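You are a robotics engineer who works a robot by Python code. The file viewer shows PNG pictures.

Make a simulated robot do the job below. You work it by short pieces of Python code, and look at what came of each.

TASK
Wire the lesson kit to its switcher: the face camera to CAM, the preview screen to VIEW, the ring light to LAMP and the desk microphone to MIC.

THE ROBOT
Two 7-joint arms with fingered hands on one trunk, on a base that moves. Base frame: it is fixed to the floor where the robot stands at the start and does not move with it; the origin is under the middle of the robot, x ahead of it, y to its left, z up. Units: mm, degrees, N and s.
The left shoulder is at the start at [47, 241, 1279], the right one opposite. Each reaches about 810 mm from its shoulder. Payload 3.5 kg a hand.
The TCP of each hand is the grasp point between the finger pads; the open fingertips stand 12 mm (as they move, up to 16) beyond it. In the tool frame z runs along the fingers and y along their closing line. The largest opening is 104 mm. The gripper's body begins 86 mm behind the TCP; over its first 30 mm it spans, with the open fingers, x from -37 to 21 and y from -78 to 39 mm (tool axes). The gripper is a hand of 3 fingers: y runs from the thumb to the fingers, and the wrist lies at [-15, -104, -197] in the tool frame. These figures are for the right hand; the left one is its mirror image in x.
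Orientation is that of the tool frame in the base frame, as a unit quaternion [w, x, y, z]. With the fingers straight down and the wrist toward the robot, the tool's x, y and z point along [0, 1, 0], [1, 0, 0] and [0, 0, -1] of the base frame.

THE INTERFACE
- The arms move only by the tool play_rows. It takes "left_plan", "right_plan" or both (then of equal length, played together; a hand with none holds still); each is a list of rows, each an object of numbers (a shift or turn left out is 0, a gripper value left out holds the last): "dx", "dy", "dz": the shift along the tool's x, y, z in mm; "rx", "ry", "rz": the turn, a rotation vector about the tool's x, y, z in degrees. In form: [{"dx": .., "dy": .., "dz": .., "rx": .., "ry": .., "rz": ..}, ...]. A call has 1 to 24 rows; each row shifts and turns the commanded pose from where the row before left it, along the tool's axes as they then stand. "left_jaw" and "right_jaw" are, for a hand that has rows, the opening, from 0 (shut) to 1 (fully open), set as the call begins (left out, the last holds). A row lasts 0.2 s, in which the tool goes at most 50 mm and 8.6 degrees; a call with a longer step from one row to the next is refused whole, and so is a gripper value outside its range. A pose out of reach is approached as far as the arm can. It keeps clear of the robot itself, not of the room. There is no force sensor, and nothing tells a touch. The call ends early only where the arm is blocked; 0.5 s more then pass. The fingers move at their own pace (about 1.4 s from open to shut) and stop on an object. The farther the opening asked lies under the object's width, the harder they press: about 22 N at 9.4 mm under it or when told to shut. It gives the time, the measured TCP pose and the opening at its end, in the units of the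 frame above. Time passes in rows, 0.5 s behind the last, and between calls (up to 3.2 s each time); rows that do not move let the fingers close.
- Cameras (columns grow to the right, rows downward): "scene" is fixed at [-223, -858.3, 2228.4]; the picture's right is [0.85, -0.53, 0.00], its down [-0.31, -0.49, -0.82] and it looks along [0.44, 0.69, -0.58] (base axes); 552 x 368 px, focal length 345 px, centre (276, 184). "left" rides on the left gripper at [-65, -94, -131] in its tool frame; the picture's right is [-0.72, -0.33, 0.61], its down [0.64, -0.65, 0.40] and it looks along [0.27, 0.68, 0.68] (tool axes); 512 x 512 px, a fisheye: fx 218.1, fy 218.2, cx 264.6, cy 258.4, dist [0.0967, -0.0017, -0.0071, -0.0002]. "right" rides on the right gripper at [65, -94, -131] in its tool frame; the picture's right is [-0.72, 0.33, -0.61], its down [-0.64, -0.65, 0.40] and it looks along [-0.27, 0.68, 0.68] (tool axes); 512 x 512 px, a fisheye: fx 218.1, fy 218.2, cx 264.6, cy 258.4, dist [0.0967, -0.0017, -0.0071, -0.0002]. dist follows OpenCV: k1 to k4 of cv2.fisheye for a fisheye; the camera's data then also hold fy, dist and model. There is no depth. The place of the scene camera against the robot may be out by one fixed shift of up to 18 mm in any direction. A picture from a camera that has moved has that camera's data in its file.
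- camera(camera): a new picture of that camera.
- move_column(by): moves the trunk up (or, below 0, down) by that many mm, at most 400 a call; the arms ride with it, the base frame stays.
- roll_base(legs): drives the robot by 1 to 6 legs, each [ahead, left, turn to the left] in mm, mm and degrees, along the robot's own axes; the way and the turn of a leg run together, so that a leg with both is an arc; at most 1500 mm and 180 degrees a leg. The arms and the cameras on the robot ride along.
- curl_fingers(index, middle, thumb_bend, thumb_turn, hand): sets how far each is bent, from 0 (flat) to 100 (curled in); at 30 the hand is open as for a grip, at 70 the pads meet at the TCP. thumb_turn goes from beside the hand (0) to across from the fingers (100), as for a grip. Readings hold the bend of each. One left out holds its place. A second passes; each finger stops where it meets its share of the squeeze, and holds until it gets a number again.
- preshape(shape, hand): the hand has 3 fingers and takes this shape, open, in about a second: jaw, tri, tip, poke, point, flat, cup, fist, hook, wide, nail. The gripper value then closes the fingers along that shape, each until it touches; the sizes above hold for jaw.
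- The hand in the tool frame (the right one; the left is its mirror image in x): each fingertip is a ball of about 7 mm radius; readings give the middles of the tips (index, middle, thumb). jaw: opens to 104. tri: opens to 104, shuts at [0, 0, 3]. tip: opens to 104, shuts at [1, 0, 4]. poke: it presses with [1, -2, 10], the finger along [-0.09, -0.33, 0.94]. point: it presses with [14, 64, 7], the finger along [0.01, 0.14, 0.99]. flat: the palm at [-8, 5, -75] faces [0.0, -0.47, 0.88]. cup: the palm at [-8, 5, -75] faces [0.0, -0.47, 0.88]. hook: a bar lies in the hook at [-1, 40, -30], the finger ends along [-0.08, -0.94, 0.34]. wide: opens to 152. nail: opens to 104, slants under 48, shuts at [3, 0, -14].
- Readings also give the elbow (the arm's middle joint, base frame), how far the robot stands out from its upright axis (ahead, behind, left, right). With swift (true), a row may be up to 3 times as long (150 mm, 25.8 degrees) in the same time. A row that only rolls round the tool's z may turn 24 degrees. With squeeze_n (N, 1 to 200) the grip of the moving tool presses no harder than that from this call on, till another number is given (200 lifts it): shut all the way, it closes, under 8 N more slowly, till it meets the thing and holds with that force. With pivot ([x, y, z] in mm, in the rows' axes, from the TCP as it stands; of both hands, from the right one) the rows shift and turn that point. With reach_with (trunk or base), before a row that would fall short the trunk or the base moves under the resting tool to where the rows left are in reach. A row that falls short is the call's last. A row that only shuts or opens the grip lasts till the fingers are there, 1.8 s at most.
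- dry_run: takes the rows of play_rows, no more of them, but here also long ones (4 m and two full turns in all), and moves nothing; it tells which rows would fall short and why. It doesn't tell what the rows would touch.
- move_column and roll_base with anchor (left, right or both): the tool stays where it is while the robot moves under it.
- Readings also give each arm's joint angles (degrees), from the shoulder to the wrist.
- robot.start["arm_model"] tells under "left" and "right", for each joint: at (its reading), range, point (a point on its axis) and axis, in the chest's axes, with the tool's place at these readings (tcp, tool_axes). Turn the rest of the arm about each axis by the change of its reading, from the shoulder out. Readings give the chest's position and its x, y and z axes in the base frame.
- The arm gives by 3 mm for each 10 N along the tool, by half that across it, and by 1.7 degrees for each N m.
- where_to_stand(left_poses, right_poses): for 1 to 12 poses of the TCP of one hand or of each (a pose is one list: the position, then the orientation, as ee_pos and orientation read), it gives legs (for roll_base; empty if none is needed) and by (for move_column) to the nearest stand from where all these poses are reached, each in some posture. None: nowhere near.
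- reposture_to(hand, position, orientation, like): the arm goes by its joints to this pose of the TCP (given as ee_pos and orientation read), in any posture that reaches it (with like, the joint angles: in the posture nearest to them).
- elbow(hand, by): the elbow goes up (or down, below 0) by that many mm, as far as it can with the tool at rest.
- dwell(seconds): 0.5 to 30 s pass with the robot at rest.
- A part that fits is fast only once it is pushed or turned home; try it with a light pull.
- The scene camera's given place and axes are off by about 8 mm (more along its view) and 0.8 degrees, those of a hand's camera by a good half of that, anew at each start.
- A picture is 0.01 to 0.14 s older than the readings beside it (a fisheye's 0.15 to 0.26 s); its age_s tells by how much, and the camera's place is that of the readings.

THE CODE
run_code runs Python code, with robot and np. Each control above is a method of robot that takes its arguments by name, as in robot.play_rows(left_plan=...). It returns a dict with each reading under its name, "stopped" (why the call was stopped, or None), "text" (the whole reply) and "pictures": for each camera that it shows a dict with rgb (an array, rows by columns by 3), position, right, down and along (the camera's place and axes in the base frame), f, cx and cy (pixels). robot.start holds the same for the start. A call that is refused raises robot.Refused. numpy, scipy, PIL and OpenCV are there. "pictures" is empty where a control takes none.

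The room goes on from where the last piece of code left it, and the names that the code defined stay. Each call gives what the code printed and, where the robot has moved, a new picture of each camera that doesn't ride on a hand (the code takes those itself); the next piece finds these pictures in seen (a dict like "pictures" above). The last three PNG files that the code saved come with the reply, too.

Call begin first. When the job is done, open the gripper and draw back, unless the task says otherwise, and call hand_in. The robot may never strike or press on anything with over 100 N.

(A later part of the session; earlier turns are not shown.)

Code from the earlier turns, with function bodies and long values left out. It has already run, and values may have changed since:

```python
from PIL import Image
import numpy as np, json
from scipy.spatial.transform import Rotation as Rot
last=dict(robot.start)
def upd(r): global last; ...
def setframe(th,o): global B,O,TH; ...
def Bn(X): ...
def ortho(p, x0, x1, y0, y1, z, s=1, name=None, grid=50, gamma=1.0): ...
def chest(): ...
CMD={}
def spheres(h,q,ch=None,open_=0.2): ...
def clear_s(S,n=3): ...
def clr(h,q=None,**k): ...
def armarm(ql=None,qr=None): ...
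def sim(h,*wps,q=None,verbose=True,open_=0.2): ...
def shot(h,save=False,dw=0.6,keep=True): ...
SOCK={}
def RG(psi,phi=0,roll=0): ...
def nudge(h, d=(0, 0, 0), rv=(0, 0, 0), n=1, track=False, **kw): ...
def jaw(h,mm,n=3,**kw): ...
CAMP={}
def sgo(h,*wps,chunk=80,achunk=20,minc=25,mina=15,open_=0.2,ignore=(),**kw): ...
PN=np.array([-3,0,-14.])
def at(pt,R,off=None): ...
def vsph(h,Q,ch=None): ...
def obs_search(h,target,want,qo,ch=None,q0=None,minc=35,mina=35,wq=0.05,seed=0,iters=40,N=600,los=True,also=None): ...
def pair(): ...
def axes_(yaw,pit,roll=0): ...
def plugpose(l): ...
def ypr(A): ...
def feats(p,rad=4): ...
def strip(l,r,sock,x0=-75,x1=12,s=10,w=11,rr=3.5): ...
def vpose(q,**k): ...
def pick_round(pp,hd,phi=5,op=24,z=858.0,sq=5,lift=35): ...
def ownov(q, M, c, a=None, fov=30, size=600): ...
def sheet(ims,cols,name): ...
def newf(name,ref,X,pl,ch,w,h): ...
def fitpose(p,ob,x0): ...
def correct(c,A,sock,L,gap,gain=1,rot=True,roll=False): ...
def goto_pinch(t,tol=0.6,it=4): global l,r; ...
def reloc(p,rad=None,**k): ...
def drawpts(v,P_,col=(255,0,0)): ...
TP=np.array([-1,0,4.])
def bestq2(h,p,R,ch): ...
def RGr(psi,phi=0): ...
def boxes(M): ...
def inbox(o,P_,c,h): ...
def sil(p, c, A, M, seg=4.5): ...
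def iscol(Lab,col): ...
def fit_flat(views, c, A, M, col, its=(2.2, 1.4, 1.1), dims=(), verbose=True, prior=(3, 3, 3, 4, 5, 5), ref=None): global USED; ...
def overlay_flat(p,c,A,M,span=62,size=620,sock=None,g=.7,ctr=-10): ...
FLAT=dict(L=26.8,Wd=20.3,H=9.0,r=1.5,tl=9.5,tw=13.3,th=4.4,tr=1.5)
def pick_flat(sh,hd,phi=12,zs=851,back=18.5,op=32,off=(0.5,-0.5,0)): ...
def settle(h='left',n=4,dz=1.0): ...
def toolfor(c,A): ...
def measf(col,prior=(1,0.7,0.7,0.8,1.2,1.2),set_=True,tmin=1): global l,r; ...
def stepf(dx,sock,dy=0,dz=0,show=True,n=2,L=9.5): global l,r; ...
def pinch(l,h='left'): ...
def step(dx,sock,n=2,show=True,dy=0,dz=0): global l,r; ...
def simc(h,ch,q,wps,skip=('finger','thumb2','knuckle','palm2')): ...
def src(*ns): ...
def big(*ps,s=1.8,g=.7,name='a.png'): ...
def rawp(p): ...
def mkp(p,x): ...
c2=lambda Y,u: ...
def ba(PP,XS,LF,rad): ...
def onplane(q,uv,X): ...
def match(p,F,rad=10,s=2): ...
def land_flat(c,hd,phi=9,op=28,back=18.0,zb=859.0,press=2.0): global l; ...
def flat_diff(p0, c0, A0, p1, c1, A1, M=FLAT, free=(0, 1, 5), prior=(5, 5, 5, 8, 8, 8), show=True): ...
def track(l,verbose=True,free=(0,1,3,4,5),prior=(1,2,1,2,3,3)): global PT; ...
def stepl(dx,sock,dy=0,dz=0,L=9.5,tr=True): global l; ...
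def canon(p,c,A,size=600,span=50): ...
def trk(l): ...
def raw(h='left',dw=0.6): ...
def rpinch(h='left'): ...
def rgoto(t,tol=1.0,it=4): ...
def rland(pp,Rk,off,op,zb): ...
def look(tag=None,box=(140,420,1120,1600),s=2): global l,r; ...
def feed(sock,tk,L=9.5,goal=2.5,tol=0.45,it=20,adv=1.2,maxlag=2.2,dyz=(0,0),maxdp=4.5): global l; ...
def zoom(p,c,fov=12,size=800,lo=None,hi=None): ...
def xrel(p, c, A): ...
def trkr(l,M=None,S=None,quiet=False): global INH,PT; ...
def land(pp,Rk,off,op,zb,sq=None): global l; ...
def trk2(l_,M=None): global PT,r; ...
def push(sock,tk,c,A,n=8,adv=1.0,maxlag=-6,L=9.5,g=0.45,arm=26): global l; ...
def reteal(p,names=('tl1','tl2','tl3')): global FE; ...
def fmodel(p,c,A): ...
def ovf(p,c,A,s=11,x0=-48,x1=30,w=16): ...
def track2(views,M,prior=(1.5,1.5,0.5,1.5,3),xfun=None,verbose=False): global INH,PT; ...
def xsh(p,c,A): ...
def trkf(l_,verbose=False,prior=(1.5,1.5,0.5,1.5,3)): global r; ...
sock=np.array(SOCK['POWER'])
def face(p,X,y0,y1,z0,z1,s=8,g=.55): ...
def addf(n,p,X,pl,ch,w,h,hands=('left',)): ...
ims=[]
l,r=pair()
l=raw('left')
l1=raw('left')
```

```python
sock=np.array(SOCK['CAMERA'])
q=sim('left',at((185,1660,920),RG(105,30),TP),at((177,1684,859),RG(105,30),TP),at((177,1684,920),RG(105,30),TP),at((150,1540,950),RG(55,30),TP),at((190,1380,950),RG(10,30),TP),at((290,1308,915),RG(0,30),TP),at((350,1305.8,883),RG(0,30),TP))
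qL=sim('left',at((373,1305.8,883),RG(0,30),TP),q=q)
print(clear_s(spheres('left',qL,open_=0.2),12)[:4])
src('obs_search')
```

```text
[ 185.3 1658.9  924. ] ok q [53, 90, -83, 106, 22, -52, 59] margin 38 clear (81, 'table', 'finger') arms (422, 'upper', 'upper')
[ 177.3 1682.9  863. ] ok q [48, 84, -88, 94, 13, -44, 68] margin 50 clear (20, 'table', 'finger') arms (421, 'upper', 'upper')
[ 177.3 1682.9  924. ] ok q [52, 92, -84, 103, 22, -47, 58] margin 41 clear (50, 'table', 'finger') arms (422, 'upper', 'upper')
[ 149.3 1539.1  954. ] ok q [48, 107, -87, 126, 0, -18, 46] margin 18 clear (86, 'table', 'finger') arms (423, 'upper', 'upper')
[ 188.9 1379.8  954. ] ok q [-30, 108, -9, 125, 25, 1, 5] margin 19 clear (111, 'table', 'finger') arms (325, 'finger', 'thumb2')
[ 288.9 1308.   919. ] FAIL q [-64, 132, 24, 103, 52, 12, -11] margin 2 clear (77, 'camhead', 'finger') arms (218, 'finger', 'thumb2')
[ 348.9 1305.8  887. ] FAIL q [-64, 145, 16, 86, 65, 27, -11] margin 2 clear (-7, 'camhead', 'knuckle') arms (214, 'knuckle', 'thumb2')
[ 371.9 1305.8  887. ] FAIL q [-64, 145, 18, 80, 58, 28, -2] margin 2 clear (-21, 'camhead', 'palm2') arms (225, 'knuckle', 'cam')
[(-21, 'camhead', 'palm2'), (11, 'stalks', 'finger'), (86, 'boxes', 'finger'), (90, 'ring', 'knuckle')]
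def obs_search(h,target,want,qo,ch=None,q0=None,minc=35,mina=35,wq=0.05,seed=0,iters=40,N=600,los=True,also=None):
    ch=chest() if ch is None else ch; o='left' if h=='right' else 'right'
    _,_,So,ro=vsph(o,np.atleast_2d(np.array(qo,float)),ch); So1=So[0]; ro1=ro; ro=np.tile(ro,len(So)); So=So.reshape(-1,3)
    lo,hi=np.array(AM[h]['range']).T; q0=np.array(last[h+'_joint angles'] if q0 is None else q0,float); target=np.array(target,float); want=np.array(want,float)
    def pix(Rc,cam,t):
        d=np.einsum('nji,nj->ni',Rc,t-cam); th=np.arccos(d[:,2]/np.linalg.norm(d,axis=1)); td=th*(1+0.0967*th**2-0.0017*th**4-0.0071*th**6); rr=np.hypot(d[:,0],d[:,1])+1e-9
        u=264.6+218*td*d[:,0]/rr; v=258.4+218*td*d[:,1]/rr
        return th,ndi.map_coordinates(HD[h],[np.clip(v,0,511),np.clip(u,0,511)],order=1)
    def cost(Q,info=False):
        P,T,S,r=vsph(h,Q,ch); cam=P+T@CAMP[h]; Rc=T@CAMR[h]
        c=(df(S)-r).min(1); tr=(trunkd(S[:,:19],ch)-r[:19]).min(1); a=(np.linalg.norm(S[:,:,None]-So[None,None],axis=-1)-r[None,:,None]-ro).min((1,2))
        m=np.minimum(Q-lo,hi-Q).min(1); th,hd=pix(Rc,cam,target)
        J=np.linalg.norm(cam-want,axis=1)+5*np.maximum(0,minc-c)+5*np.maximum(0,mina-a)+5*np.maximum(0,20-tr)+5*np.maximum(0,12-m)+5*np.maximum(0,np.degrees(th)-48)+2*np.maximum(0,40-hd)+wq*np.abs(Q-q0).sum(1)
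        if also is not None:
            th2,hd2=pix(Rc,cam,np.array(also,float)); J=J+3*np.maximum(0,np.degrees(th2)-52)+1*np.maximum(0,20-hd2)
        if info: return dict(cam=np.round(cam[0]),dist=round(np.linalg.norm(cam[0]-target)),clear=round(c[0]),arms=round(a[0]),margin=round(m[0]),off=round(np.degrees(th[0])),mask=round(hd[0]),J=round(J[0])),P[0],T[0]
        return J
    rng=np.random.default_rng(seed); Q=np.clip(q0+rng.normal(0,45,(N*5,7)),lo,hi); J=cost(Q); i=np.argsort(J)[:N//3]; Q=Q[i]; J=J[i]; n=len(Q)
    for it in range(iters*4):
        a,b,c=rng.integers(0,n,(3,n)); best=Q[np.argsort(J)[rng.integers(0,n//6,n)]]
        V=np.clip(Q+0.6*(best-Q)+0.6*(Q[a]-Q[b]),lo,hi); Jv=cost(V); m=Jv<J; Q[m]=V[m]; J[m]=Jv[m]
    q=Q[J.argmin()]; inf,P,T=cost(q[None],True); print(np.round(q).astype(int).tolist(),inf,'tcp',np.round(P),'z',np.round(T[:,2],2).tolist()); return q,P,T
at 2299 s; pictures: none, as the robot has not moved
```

```python
q=sim('left',at((185,1660,920),RG(105,30),TP),at((177,1684,859),RG(105,30),TP),at((177,1684,920),RG(105,30),TP),at((230,1560,940),RG(65,30),TP),at((240,1420,940),RG(25,30),TP),at((280,1320,920),RG(0,30),TP),at((350,1305.8,883),RG(0,30),TP))
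qL=sim('left',at((373,1305.8,883),RG(0,30),TP),q=q)
print(clear_s(spheres('left',qL,open_=0.2),12)[:4])
```

```text
[ 185.3 1658.9  924. ] ok q [53, 90, -83, 106, 22, -52, 59] margin 38 clear (81, 'table', 'finger') arms (422, 'upper', 'upper')
[ 177.3 1682.9  863. ] ok q [48, 84, -88, 94, 13, -44, 68] margin 50 clear (20, 'table', 'finger') arms (421, 'upper', 'upper')
[ 177.3 1682.9  924. ] ok q [52, 92, -84, 103, 22, -47, 58] margin 41 clear (50, 'table', 'finger') arms (422, 'upper', 'upper')
[ 229.5 1559.   944. ] ok q [53, 92, -81, 113, 23, -29, 31] margin 31 clear (85, 'table', 'finger') arms (422, 'upper', 'upper')
[ 239.  1419.5  944. ] ok q [54, 86, -80, 117, 66, -18, -36] margin 27 clear (101, 'table', 'finger') arms (332, 'knuckle', 'thumb2')
[ 278.9 1320.   924. ] ok q [58, 68, -79, 105, 98, -29, -81] margin 39 clear (81, 'table', 'finger') arms (239, 'knuckle', 'thumb2')
[ 348.9 1305.8  887. ] ok q [58, 53, -77, 83, 105, -33, -92] margin 59 clear (35, 'boxes', 'finger') arms (213, 'knuckle', 'thumb2')
[ 371.9 1305.8  887. ] ok q [60, 49, -77, 76, 109, -36, -97] margin 55 clear (12, 'boxes', 'finger') arms (211, 'knuckle', 'thumb2')
[(12, 'boxes', 'finger'), (24, 'camhead', 'palm'), (44, 'table', 'finger'), (57, 'stalks', 'finger')]
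at 2299 s; pictures: none, as the robot has not moved
```

```python
qL2=np.array([q,qL]); C_=[]
for want,seed in (((395,1190,1060),0),((395,1150,1080),1),((390,1130,1020),2),((400,1170,1060),3)):
    print(want); C_.append(obs_search('right',sock+(-10,0,0),want,qL2,minc=28,mina=38,seed=seed,wq=0.1,also=(435,1091,912)))
print(np.round(last['right_joint angles']))
```

```text
(395, 1190, 1060)
[79, -11, -103, 40, 104, -55, 114] {'cam': array([ 377., 1171., 1068.]), 'dist': 231, 'clear': 28, 'arms': 38, 'margin': 12, 'off': 30, 'mask': 92, 'J': 33} tcp [ 317. 1212.  916.] z [-0.23, 0.82, -0.53]
(395, 1150, 1080)
[82, -8, -107, 48, 104, -51, 138] {'cam': array([ 387., 1146., 1076.]), 'dist': 252, 'clear': 28, 'arms': 38, 'margin': 15, 'off': 28, 'mask': 66, 'J': 18} tcp [ 332. 1209.  930.] z [-0.0, 0.87, -0.5]
(390, 1130, 1020)
[80, -11, -107, 41, 106, -66, 147] {'cam': array([ 386., 1127., 1034.]), 'dist': 235, 'clear': 28, 'arms': 80, 'margin': 12, 'off': 48, 'mask': 81, 'J': 22} tcp [ 304. 1172.  894.] z [-0.02, 0.75, -0.66]
(400, 1170, 1060)
[79, -11, -104, 40, 104, -55, 124] {'cam': array([ 386., 1160., 1064.]), 'dist': 234, 'clear': 28, 'arms': 39, 'margin': 12, 'off': 31, 'mask': 85, 'J': 24} tcp [ 325. 1210.  915.] z [-0.13, 0.84, -0.53]
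[  89.   -1. -107.   40.  104.  -80.  105.]
at 2299 s; pictures: none, as the robot has not moved
```

```python
q_,P_,T_=obs_search('right',sock+(-10,0,0),(395,1150,1100),qL2,minc=30,mina=45,seed=1,wq=0.12,also=(435,1091,912))
_,_,S,rr=vsph('right',q_[None],chest()); i=np.argmin(S[0][:,2]-rr); print('lowest',S[0][i],rr[i])
_,_,SL_,rl=vsph('left',qL[None],chest()); cam=P_+T_@CAMP['right']
for tgt in (sock+(-3,0,0),sock+(-8,-10,0)):
    d=(tgt-cam)/np.linalg.norm(tgt-cam); v=SL_[0]-cam; print('los',np.min(np.linalg.norm(v-np.outer(v@d,d),axis=1)-rl))
p0,R0=CMD['right']; print(p0,np.degrees(Rot.from_matrix(R0.T@T_).magnitude()))
sim('right',(p0+(-25,10,10),R0),(P_+(-10,0,15),T_),(P_,T_))
```

```text
[87, -5, -107, 48, 104, -72, 105] {'cam': array([ 373., 1145., 1099.]), 'dist': 271, 'clear': 30, 'arms': 116, 'margin': 18, 'off': 48, 'mask': 68, 'J': 25} tcp [ 307. 1131.  945.] z [-0.42, 0.58, -0.7]
lowest [ 308.9 1128.1  941.1] 16.0
los -1.2487776955884957
los -3.449062222070859
[ 355.4 1042.3  956.1] 13.141969803143095
[ 330.4 1052.3  966.1] ok q [92, 4, -107, 54, 104, -78, 115] margin 27 clear (52, 'ring', 'cam') arms (428, 'upper', 'upper')
[ 296.9 1131.   959.7] ok q [89, -3, -105, 55, 103, -73, 110] margin 20 clear (32, 'ring', 'cam') arms (384, 'palm2', 'thumb2')
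[ 306.9 1131.   944.7] ok q [87, -5, -105, 48, 103, -72, 106] margin 18 clear (28, 'ring', 'cam') arms (388, 'knuckle', 'thumb2')
at 2299 s; pictures: none, as the robot has not moved
```

```python
def rep(q_,P_,T_):
    _,_,S,rr=vsph('right',q_[None],chest()); i=np.argmin(S[0][:,2]-rr); cam=P_+T_@CAMP['right']; o=[]
    for tgt in (sock+(-3,0,0),sock+(-8,-10,0)):
        d=(tgt-cam)/np.linalg.norm(tgt-cam); v=SL_[0]-cam; o.append(np.min(np.linalg.norm(v-np.outer(v@d,d),axis=1)-rl))
    print(np.round(cam),'lowest',np.round(S[0][i]),rr[i],'los',np.round(o,1),clr('right',q_)[:2])
for c_ in C_: rep(*c_)
for want,seed in (((420,1120,1080),0),((415,1100,1090),1),((405,1140,1060),2)):
    C_.append(obs_search('right',sock+(-10,0,0),want,qL2,minc=28,mina=40,seed=seed,wq=0.1,also=(435,1091,912))); rep(*C_[-1])
```

```text
[ 377. 1171. 1068.] lowest [ 328. 1176.  909.] 18.0 los [-1.2 -3.5] [(29, 'card', 'fore'), (29, 'ring', 'cam')]
[ 387. 1146. 1076.] lowest [ 331. 1172.  921.] 18.0 los [-0.8 -3.3] [(27, 'ring', 'cam'), (30, 'card', 'fore')]
[ 386. 1127. 1034.] lowest [ 302. 1169.  890.] 16.0 los [-0.8 -3.2] [(25, 'table', 'finger'), (29, 'card', 'fore')]
[ 386. 1160. 1064.] lowest [ 330. 1172.  908.] 18.0 los [-0.9 -3.3] [(27, 'ring', 'cam'), (30, 'card', 'fore')]
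[84, -9, -107, 36, 134, -61, 135] {'cam': array([ 418., 1114., 1077.]), 'dist': 277, 'clear': 28, 'arms': 40, 'margin': 14, 'off': 25, 'mask': 70, 'J': 17} tcp [ 329. 1212.  973.] z [0.01, 0.94, -0.35]
[ 418. 1114. 1077.] lowest [ 317. 1178.  960.] 18.0 los [-0.1 -3.2] [(30, 'card', 'fore'), (30, 'ring', 'cam')]
[86, -5, -107, 39, 118, -73, 112] {'cam': array([ 415., 1100., 1090.]), 'dist': 295, 'clear': 28, 'arms': 121, 'margin': 18, 'off': 44, 'mask': 88, 'J': 3} tcp [ 323. 1126.  952.] z [-0.32, 0.76, -0.57]
[ 415. 1100. 1090.] lowest [ 331. 1089.  947.] 18.0 los [-0.2 -3.2] [(30, 'ring', 'cam'), (31, 'card', 'fore')]
[81, -11, -107, 39, 104, -59, 136] {'cam': array([ 400., 1137., 1060.]), 'dist': 247, 'clear': 28, 'arms': 65, 'margin': 12, 'off': 37, 'mask': 90, 'J': 13} tcp [ 339. 1184.  910.] z [-0.01, 0.8, -0.6]
[ 400. 1137. 1060.] lowest [ 336. 1146.  906.] 18.0 los [-0.4 -3.2] [(29, 'ring', 'cam'), (30, 'card', 'fore')]
at 2299 s; pictures: none, as the robot has not moved
```

```python
q_,P_,T_=C_[1]; p0,R0=CMD['right']; print(np.degrees(Rot.from_matrix(R0.T@T_).magnitude()))
sim('right',(p0+(-35,15,15),R0),(P_+(-25,-10,35),T_),(P_,T_))
```

```text
30.823986194952223
[ 320.4 1057.3  971.1] ok q [93, 5, -107, 59, 104, -78, 118] margin 28 clear (52, 'ring', 'cam') arms (429, 'upper', 'upper')
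[ 307.2 1199.4  964.9] ok q [87, 0, -105, 66, 98, -52, 151] margin 21 clear (40, 'ring', 'cam') arms (332, 'knuckle', 'thumb2')
[ 332.2 1209.4  929.9] ok q [81, -7, -103, 48, 101, -52, 139] margin 16 clear (27, 'ring', 'cam') arms (332, 'knuckle', 'thumb2')
at 2299 s; pictures: none, as the robot has not moved
```

```python
r_old=r
sgo('right',(p0+(-35,15,15),R0),(P_+(-25,-10,35),T_),minc=24,chunk=50,step=15)
sgo('right',(P_+(-3,0,3),T_),minc=22,chunk=25,step=10)
r=reloc(shot('right',keep=False)); print(Bn(r['position']),r['nf']); feats(r); big(r,name='a.png'); print(clr('right',last['right_joint angles'])[:3])
```

```text
right at [ 306.6 1198.7  963.1] err [-0.7 -0.7 -1.8] w 0.0 q [88, -1, -107, 65, 100, -51, 150] min clear (40, 'ring', 'cam')
right at [ 328.8 1207.4  932.1] err [-0.5 -2.  -0.8] w 0.0 q [80, -6, -99, 50, 96, -55, 140] min clear (25, 'card', 'fore')
[ 386.1 1143.3 1079.8] 3
   b1 [-0.04, -0.06] 0.97;   b2 [0.03, 0.04] 0.98;   b3 [0.01, 0.03] 0.97;[ 1.4  0.5  1.2 -0.  -0.   0.1]
[(25, 'card', 'fore'), (28, 'ring', 'cam'), (45, 'stalks', 'cam')]
at 2306 s; pictures: scene, a.png
```

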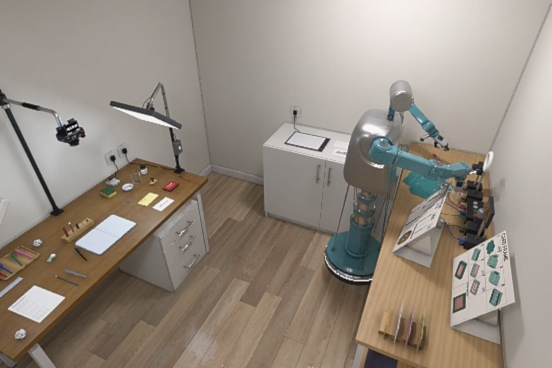

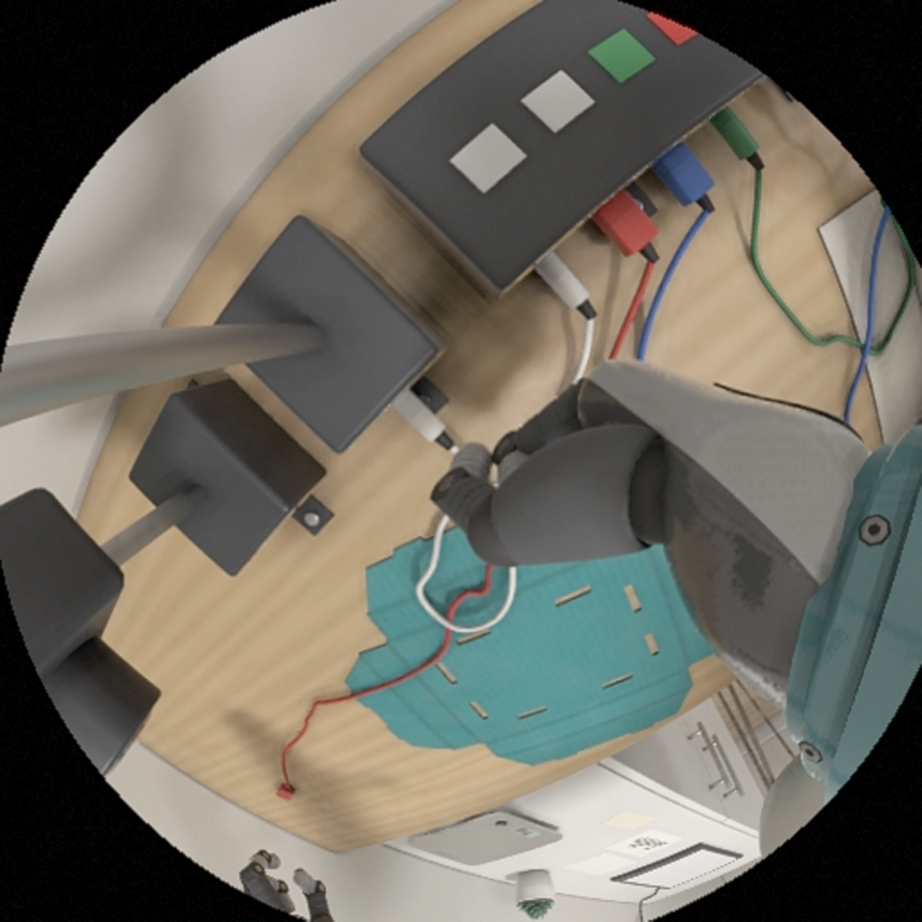

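```python
a=np.array(ortho(r,355,400,1280,1332,851.8,s=12,grid=5,gamma=.8))
b=np.array(ortho(r,375,460,1255,1355,910.3,s=6.36,grid=10,gamma=.6))
h=min(a.shape[0],b.shape[0]); Image.fromarray(np.hstack([a[:h],b[:h]])).save('a.png')
Image.fromarray(np.hstack([strip(r,r,SOCK[k],x0=-45,x1=8,s=12,w=15)[0] for k in ('POWER','LAMP')])).save('b.png')
```

```text
at 2306 s; pictures: a.png, b.png
```

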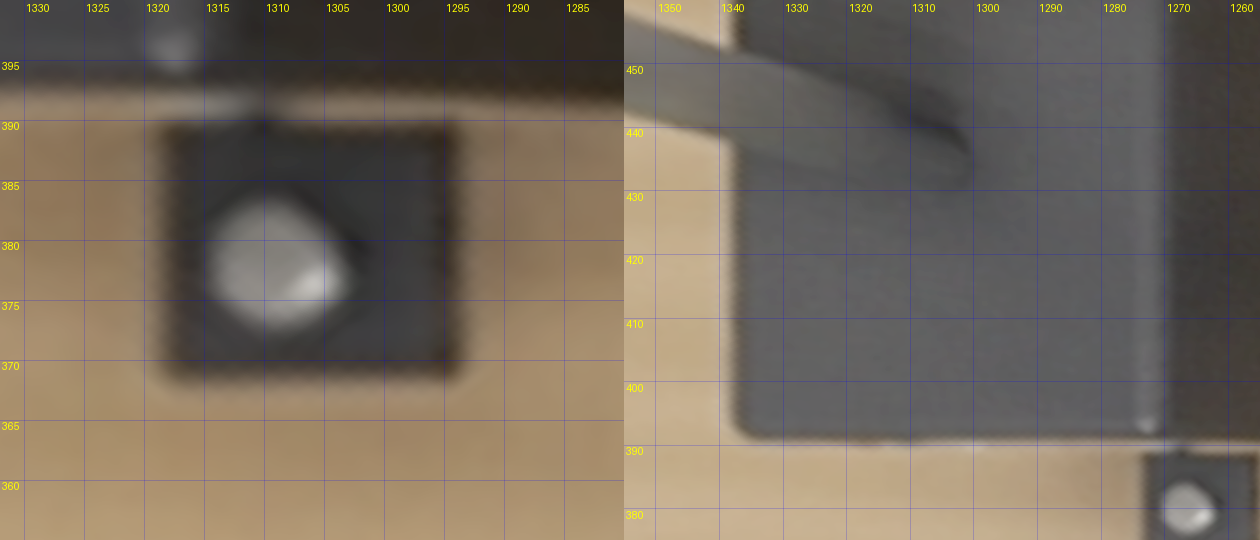

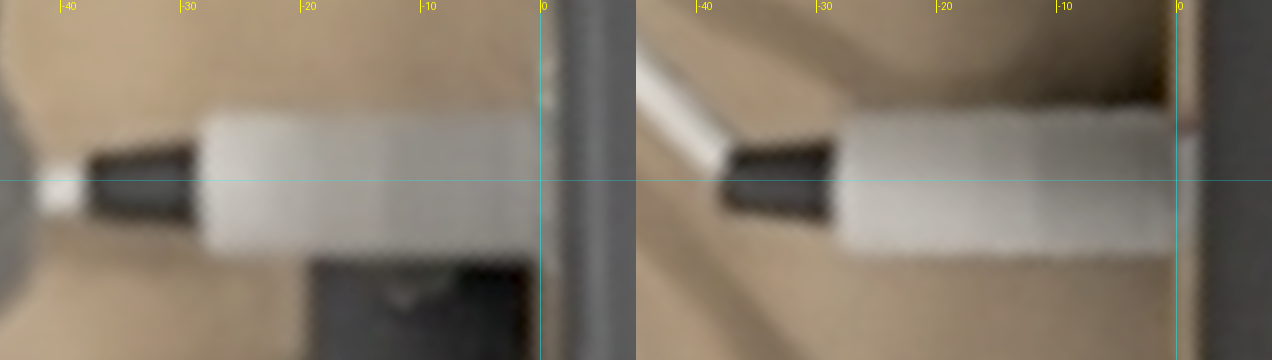

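```python
rq=dict(r); rq['position']=r['position']+B@np.array([0,0.35,0])
addf('rF',rq,(379,1307,853),'top','gray',32,26,hands=('right',))
addf('rC',rq,(394,1336,910),'top','gray',18,18,hands=('right',))
addf('rP',rq,(394,1227,910),'top','gray',14,14,hands=('right',))
r=reloc(shot('right',keep=False)); feats(r)
upd(robot.preshape(shape='tip',hand='left')); jaw('left',30,3)
sgo('left',at((200,1640,925),RG(95,30),TP),minc=20)
la=raw('left')
sgo('left',at((195,1668,895),RG(105,30),TP),minc=20,ignore=('table',))
lb=raw('left')
Image.fromarray(np.hstack([np.array(ortho(p,140,215,1650,1725,860.5,s=9,grid=10,gamma=.8)) for p in (la,lb)])).save('a.png')
```

```text
b1 [-0.1, -0.01] 0.97;   b2 [-0.0, 0.05] 0.98;   b3 [0.07, -0.01] 0.97;   rF [0.03, 0.01] 0.99;   rC [-0.07, 0.02] 1.0;   rP [0.06, -0.06] 1.0;[ 1.3  0.6  1.4 -0.  -0.   0.1]
left at [ 198.7 1641.4  930.3] err [-1.4  2.5  1.3] w 30.1 q [51, 91, -81, 108, 21, -46, 53] min clear (86, 'table', 'finger')
left at [ 193.5 1669.5  900.3] err [-1.8  2.6  1.3] w 30.1 q [49, 86, -82, 100, 20, -49, 61] min clear (159, 'wall', 'finger')
at 2314 s; pictures: scene, a.png
```

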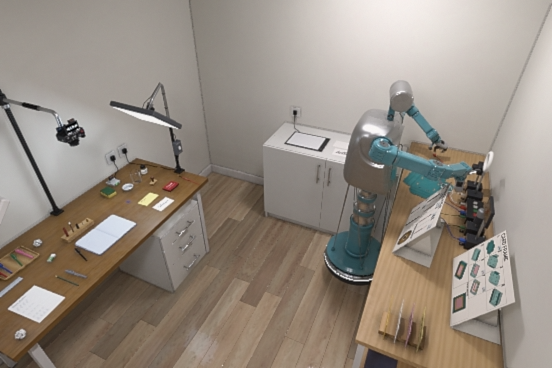

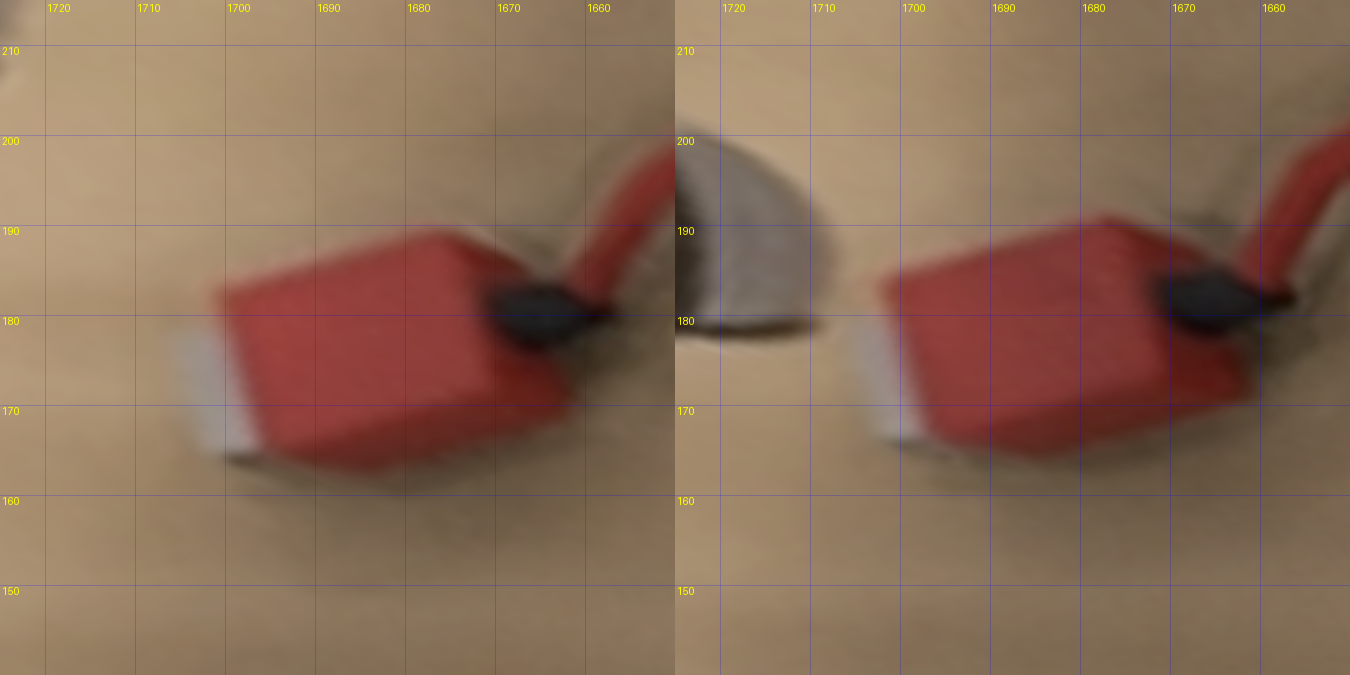

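```python
c,A,_=fit_flat([(la,1),(lb,1)],(174,1699,856),axes_(105,0),FLAT,'red',prior=(3,3,1.5,3,3,5))
pp=c-A[:,0]*17.5; print(pp)
Rk=RG(ypr(A)[0]+1,30)
sgo('left',at(np.r_[pp[:2],884],Rk,TP),minc=12,ignore=('table',))
lc=raw('left'); c2,A2,_=fit_flat([(lb,1),(lc,1)],c,A,FLAT,'red',prior=(3,3,1.5,3,3,5))
Image.fromarray(zoom(lc,pp+(0,0,10),fov=40,size=700)).save('a.png')
```

```text
shoulder [174.58, 1699.46, 856.14] ypr [103.5, -2.7, -1.6] tip [172.36, 1708.68, 855.69] n 34 mad 0.37 sd [0.3, 0.89, 0.67, 0.77, 1.26, 0.89] {}
[ 178.7 1682.5  857. ]
left at [ 176.7 1684.2  888.6] err [-2.3  2.8  0.6] w 30.1 q [47, 88, -83, 98, 18, -44, 63] min clear (141, 'cab', 'cam')
shoulder [176.12, 1705.52, 852.05] ypr [104.7, -0.9, -5.5] tip [173.71, 1714.71, 851.9] n 34 mad 0.27 sd [0.23, 0.72, 0.5, 1.02, 1.41, 0.87] {}
at 2316 s; pictures: scene, a.png
```

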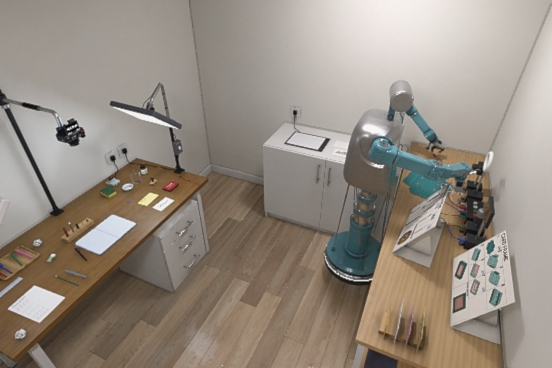

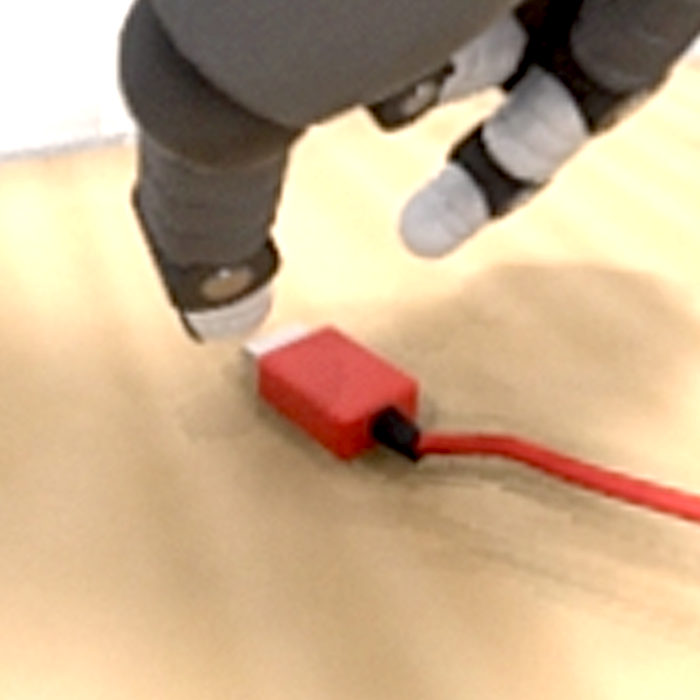

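```python
c3,A3,_=fit_flat([(lc,1)],(174.6,1700,856.2),axes_(104.5,0),FLAT,'red',prior=(3,3,0.1,1,1,5))
pp=c3-A3[:,0]*17.5; print(pp); Rk=RG(105,30)
rland(pp,Rk,TP,30,859)
ld=raw('left'); zc=rpinch()[2]; print(rpinch())
c4,A4,_=fit_flat([(ld,1)],np.r_[c3[:2],856.2],A3,FLAT,'red',prior=(3,3,0.1,1,1,5)); print('pinch in plug',A4.T@(rpinch()-c4))
Image.fromarray(zoom(ld,pp,fov=40,size=700)).save('a.png')
```

```text
shoulder [173.75, 1699.37, 856.19] ypr [103.8, -1.9, -0.1] tip [171.49, 1708.59, 855.87] n 16 mad 0.04 sd [0.19, 0.25, 0.1, 1.05, 0.7, 1.07] {}
[ 177.9 1682.4  856.8]
left at [ 176.1 1684.5  886.9] err [-2.1  3.3 -1.1] w 30.1 q [47, 88, -83, 98, 18, -45, 64] min clear (142, 'cab', 'cam')
z [863.3 861.7 859.  858.5 859.4] lag [1.4 1.3 0.1 1.1 3.5] xy err [-0.2 -0.4]
[ 177.5 1681.7  859.2]
shoulder [173.18, 1703.45, 856.22] ypr [101.9, -2.2, -0.9] tip [171.23, 1712.74, 855.85] n 8 mad 0.03 sd [0.32, 0.49, 0.1, 0.97, 0.85, 1.54] {}
pinch in plug [-22.2   0.2   2.1]
at 2322 s; pictures: scene, a.png
```

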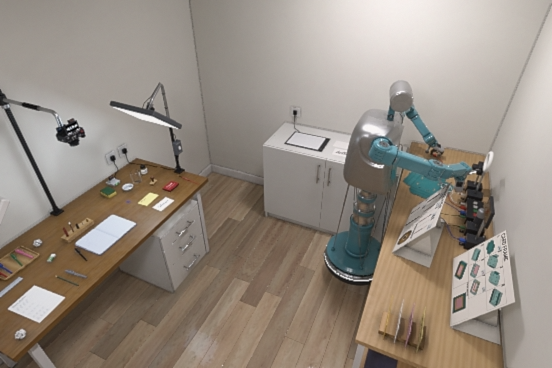

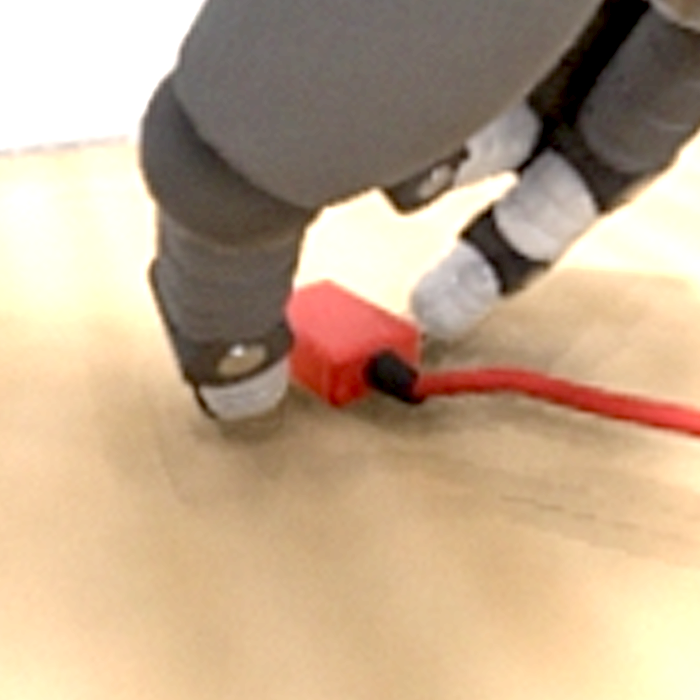

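```python
nudge('left',(0,0,1.8),track=True)
ld=raw('left'); c4,A4,_=fit_flat([(ld,1)],np.r_[c3[:2],856.2],A3,FLAT,'red',prior=(3,3,0.1,1,1,1.5),its=(3,2,1.2)); print('pinch in plug',A4.T@(rpinch()-c4),rpinch())
o=ovf(ld,c4,A4); print(type(o))
(Image.fromarray(o) if isinstance(o,np.ndarray) else o).save('a.png')
ortho(ld,140,215,1650,1725,860.7,s=9,grid=10,gamma=.8,name='b.png')
```

```text
shoulder [173.27, 1700.75, 856.21] ypr [103.0, -1.9, -0.8] tip [171.13, 1710.0, 855.89] n 8 mad 0.05 sd [0.29, 0.46, 0.1, 0.86, 0.8, 1.14] {}
pinch in plug [-19.2   0.7   2.3] [ 176.9 1682.   859.2]
<class 'numpy.ndarray'>
at 2323 s; pictures: scene, a.png, b.png
```

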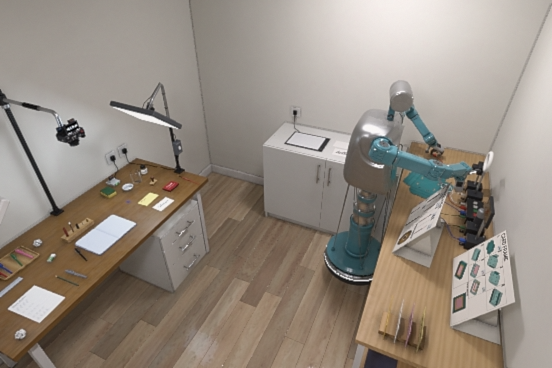

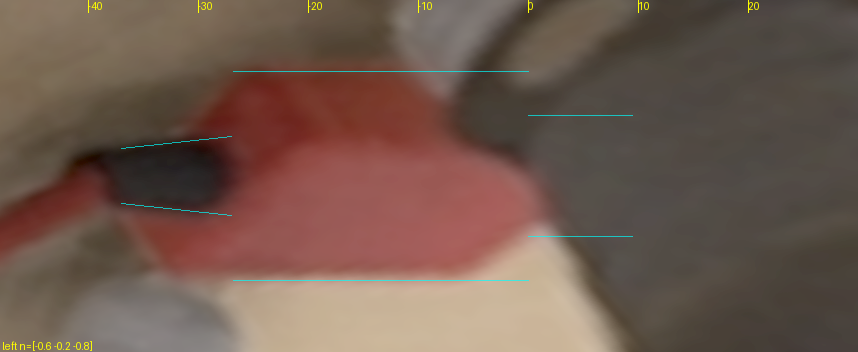

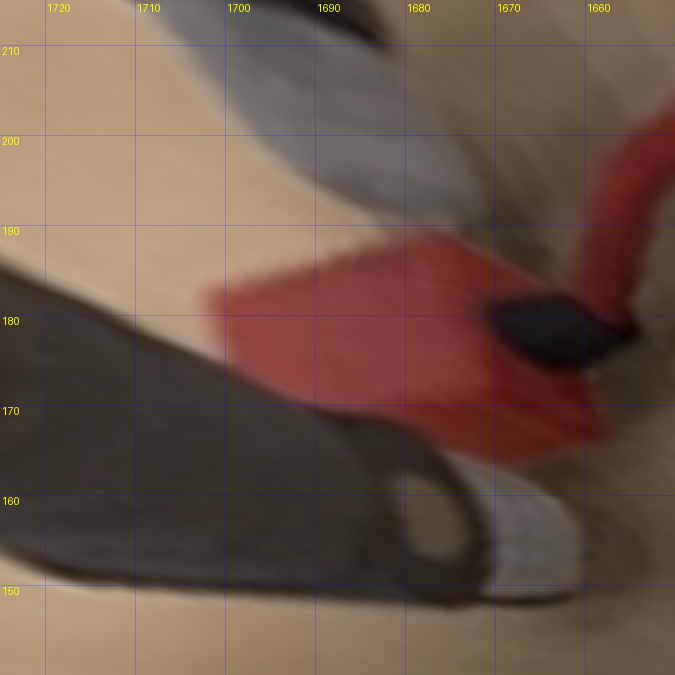

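```python
nudge('left',A4[:,0]*np.array([1.5,1.5,0])+(0.4,0,-0.4),track=True); print(rpinch())
jaw('left',0,8,squeeze_n=15); print(last['left_width'],rpinch())
l1=raw('left'); z1=zoom(l1,rpinch(),fov=36,size=600)
for k in range(3): nudge('left',(0,0,7),track=True)
print(last['left_width'],rpinch())
l2=raw('left'); z2=zoom(l2,rpinch(),fov=36,size=600)
Image.fromarray(np.hstack([z1,z2])).save('a.png')
```

```text
[ 177.5 1682.7  858.9]
14.4 [ 177.8 1685.2  859.6]
15.2 [ 177.8 1683.9  880. ]
at 2329 s; pictures: scene, a.png
```

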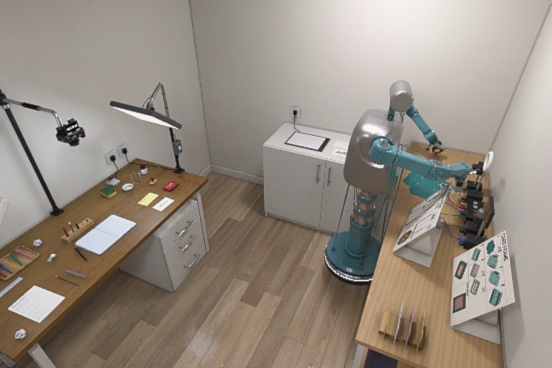

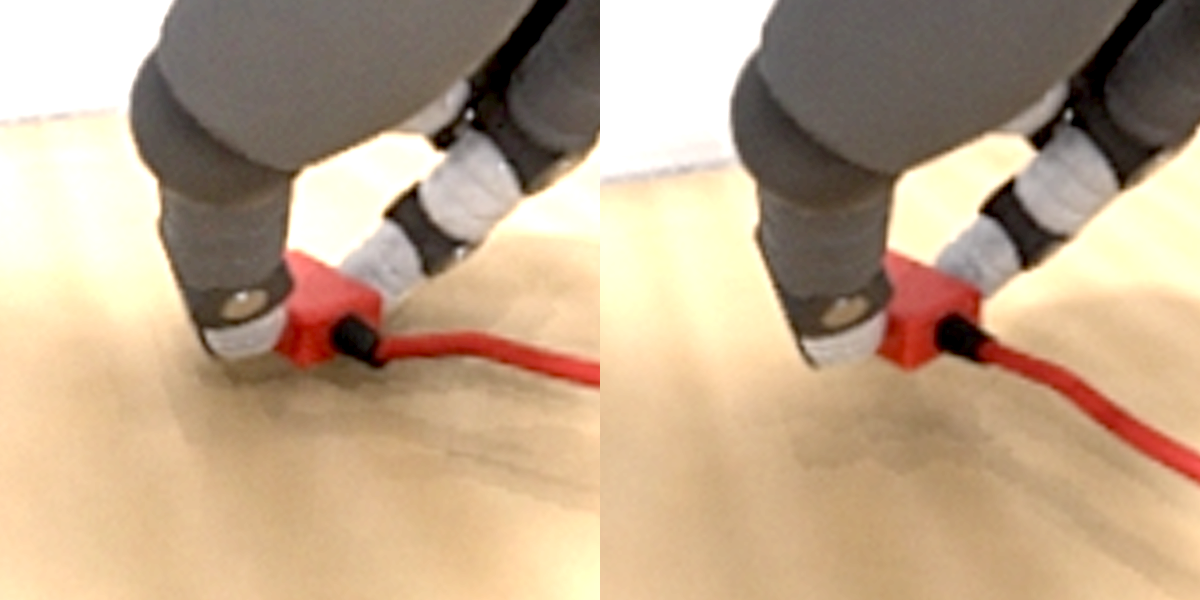

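```python
sgo('left',at((180,1680,920),RG(103,30),TP),minc=15,ignore=('table',),step=12)
sgo('left',at((235,1570,945),RG(60,30),TP),minc=20,step=15)
l1=raw('left')
sgo('left',at((260,1440,945),RG(20,30),TP),minc=20,step=15)
l2=raw('left'); r2=raw('right'); big(l1,l2,s=1.5); big(r2,name='b.png')
```

```text
left at [ 179.  1682.6  925.5] err [-1.3  3.7  1.5] w 15.3 q [48, 92, -80, 103, 22, -45, 57] min clear (146, 'wall', 'finger')
left at [ 196.5 1648.2  933.2] err [-1.8  5.9  0.9] [0.1 0.1 0.1] w 15.3
left at [ 233.1 1573.1  949.3] err [-1.3  4.   0.3] w 15.3 q [45, 94, -73, 110, 32, -21, 19] min clear (92, 'table', 'finger')
left at [ 258.2 1443.4  947.4] err [-0.7  3.8 -1.6] w 13.9 q [42, 85, -63, 108, 99, -23, -73] min clear (104, 'table', 'finger')
at 2338 s; pictures: scene, a.png, b.png
```

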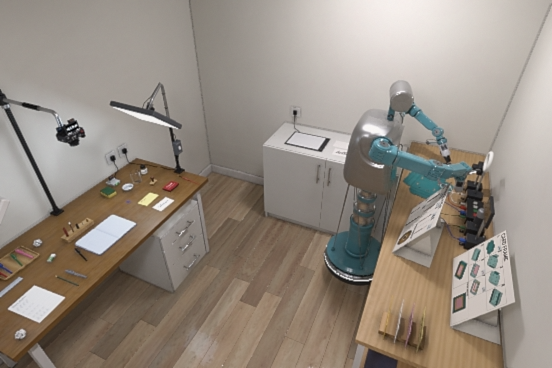

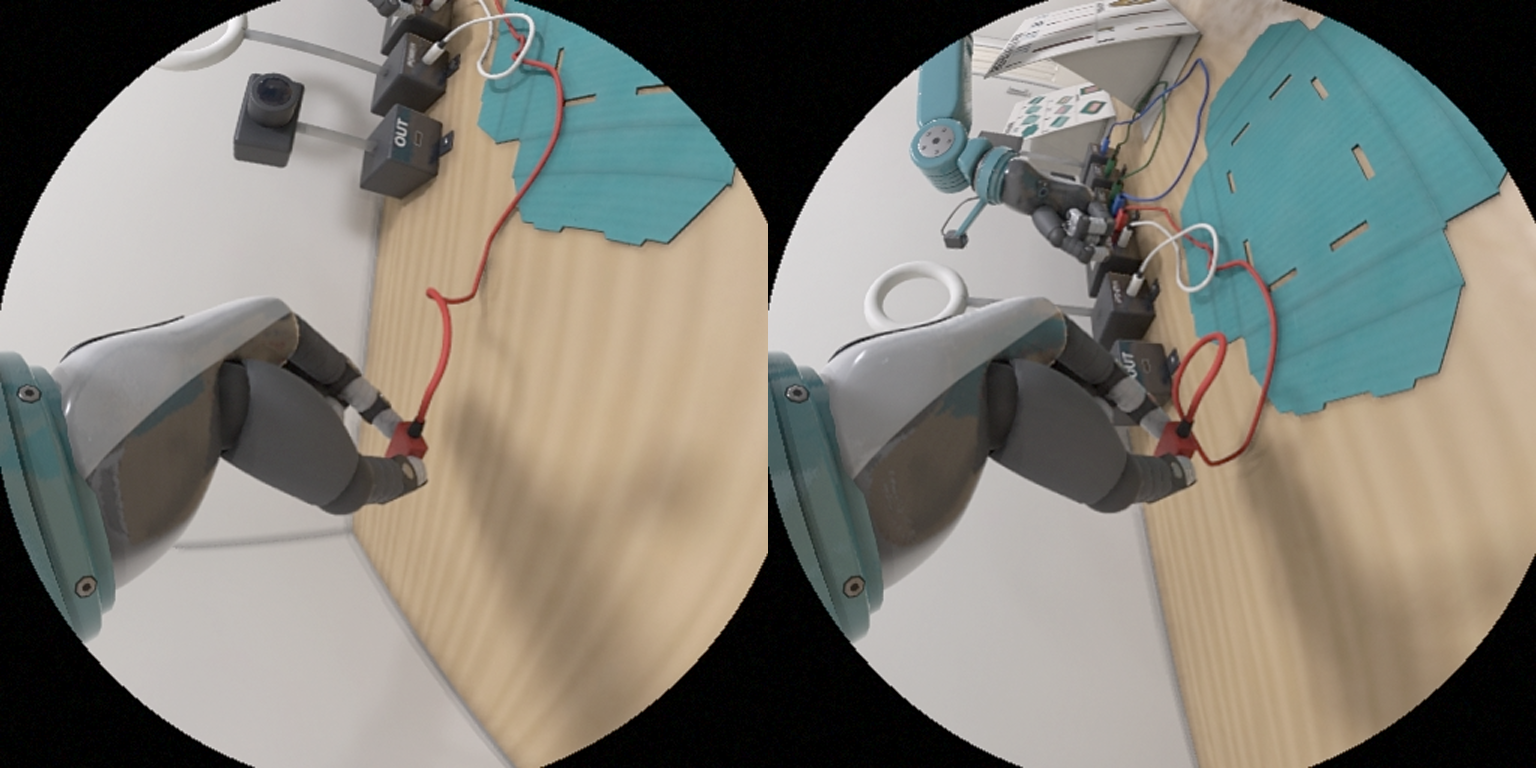

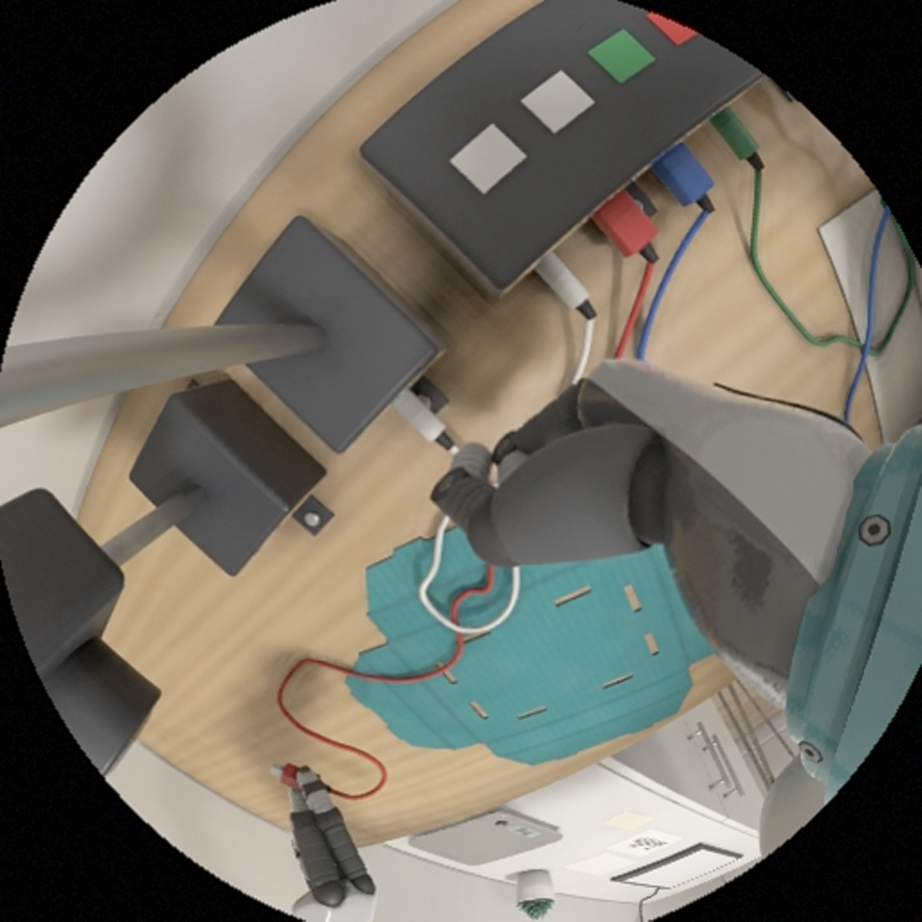

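```python
sgo('left',at((260,1350,940),RG(3,30),TP),minc=20,step=12)
l1=raw('left'); r1=raw('right')
sgo('left',at((300,1305,912),RG(0,30),TP),minc=20,step=10)
l,r=pair(); big(l1,r1,s=1.5); big(l,r,s=1.5,name='b.png'); print(l['nf'],r['nf'],armarm())
sim('left',at((345,1305.8,883),RG(0,30),TP),at((373,1305.8,883),RG(0,30),TP))
```

```text
left at [ 258.8 1353.2  946.4] err [-0.1  3.2  2.4] w 14.2 q [44, 75, -62, 110, 97, -33, -79] min clear (102, 'table', 'finger')
left at [ 297.  1308.9  915.4] err [-1.9  3.9 -0.6] w 14.2 q [47, 62, -63, 100, 91, -36, -79] min clear (71, 'table', 'finger')
3 6 (72, 'knuckle', 'thumb2')
[ 343.9 1305.8  887. ] ok q [49, 52, -63, 85, 96, -39, -89] margin 59 clear (40, 'boxes', 'finger') arms (62, 'knuckle', 'thumb2')
[ 371.9 1305.8  887. ] ok q [51, 47, -62, 76, 98, -42, -94] margin 66 clear (12, 'boxes', 'finger') arms (64, 'knuckle', 'thumb2')
at 2344 s; pictures: scene, a.png, b.png
```

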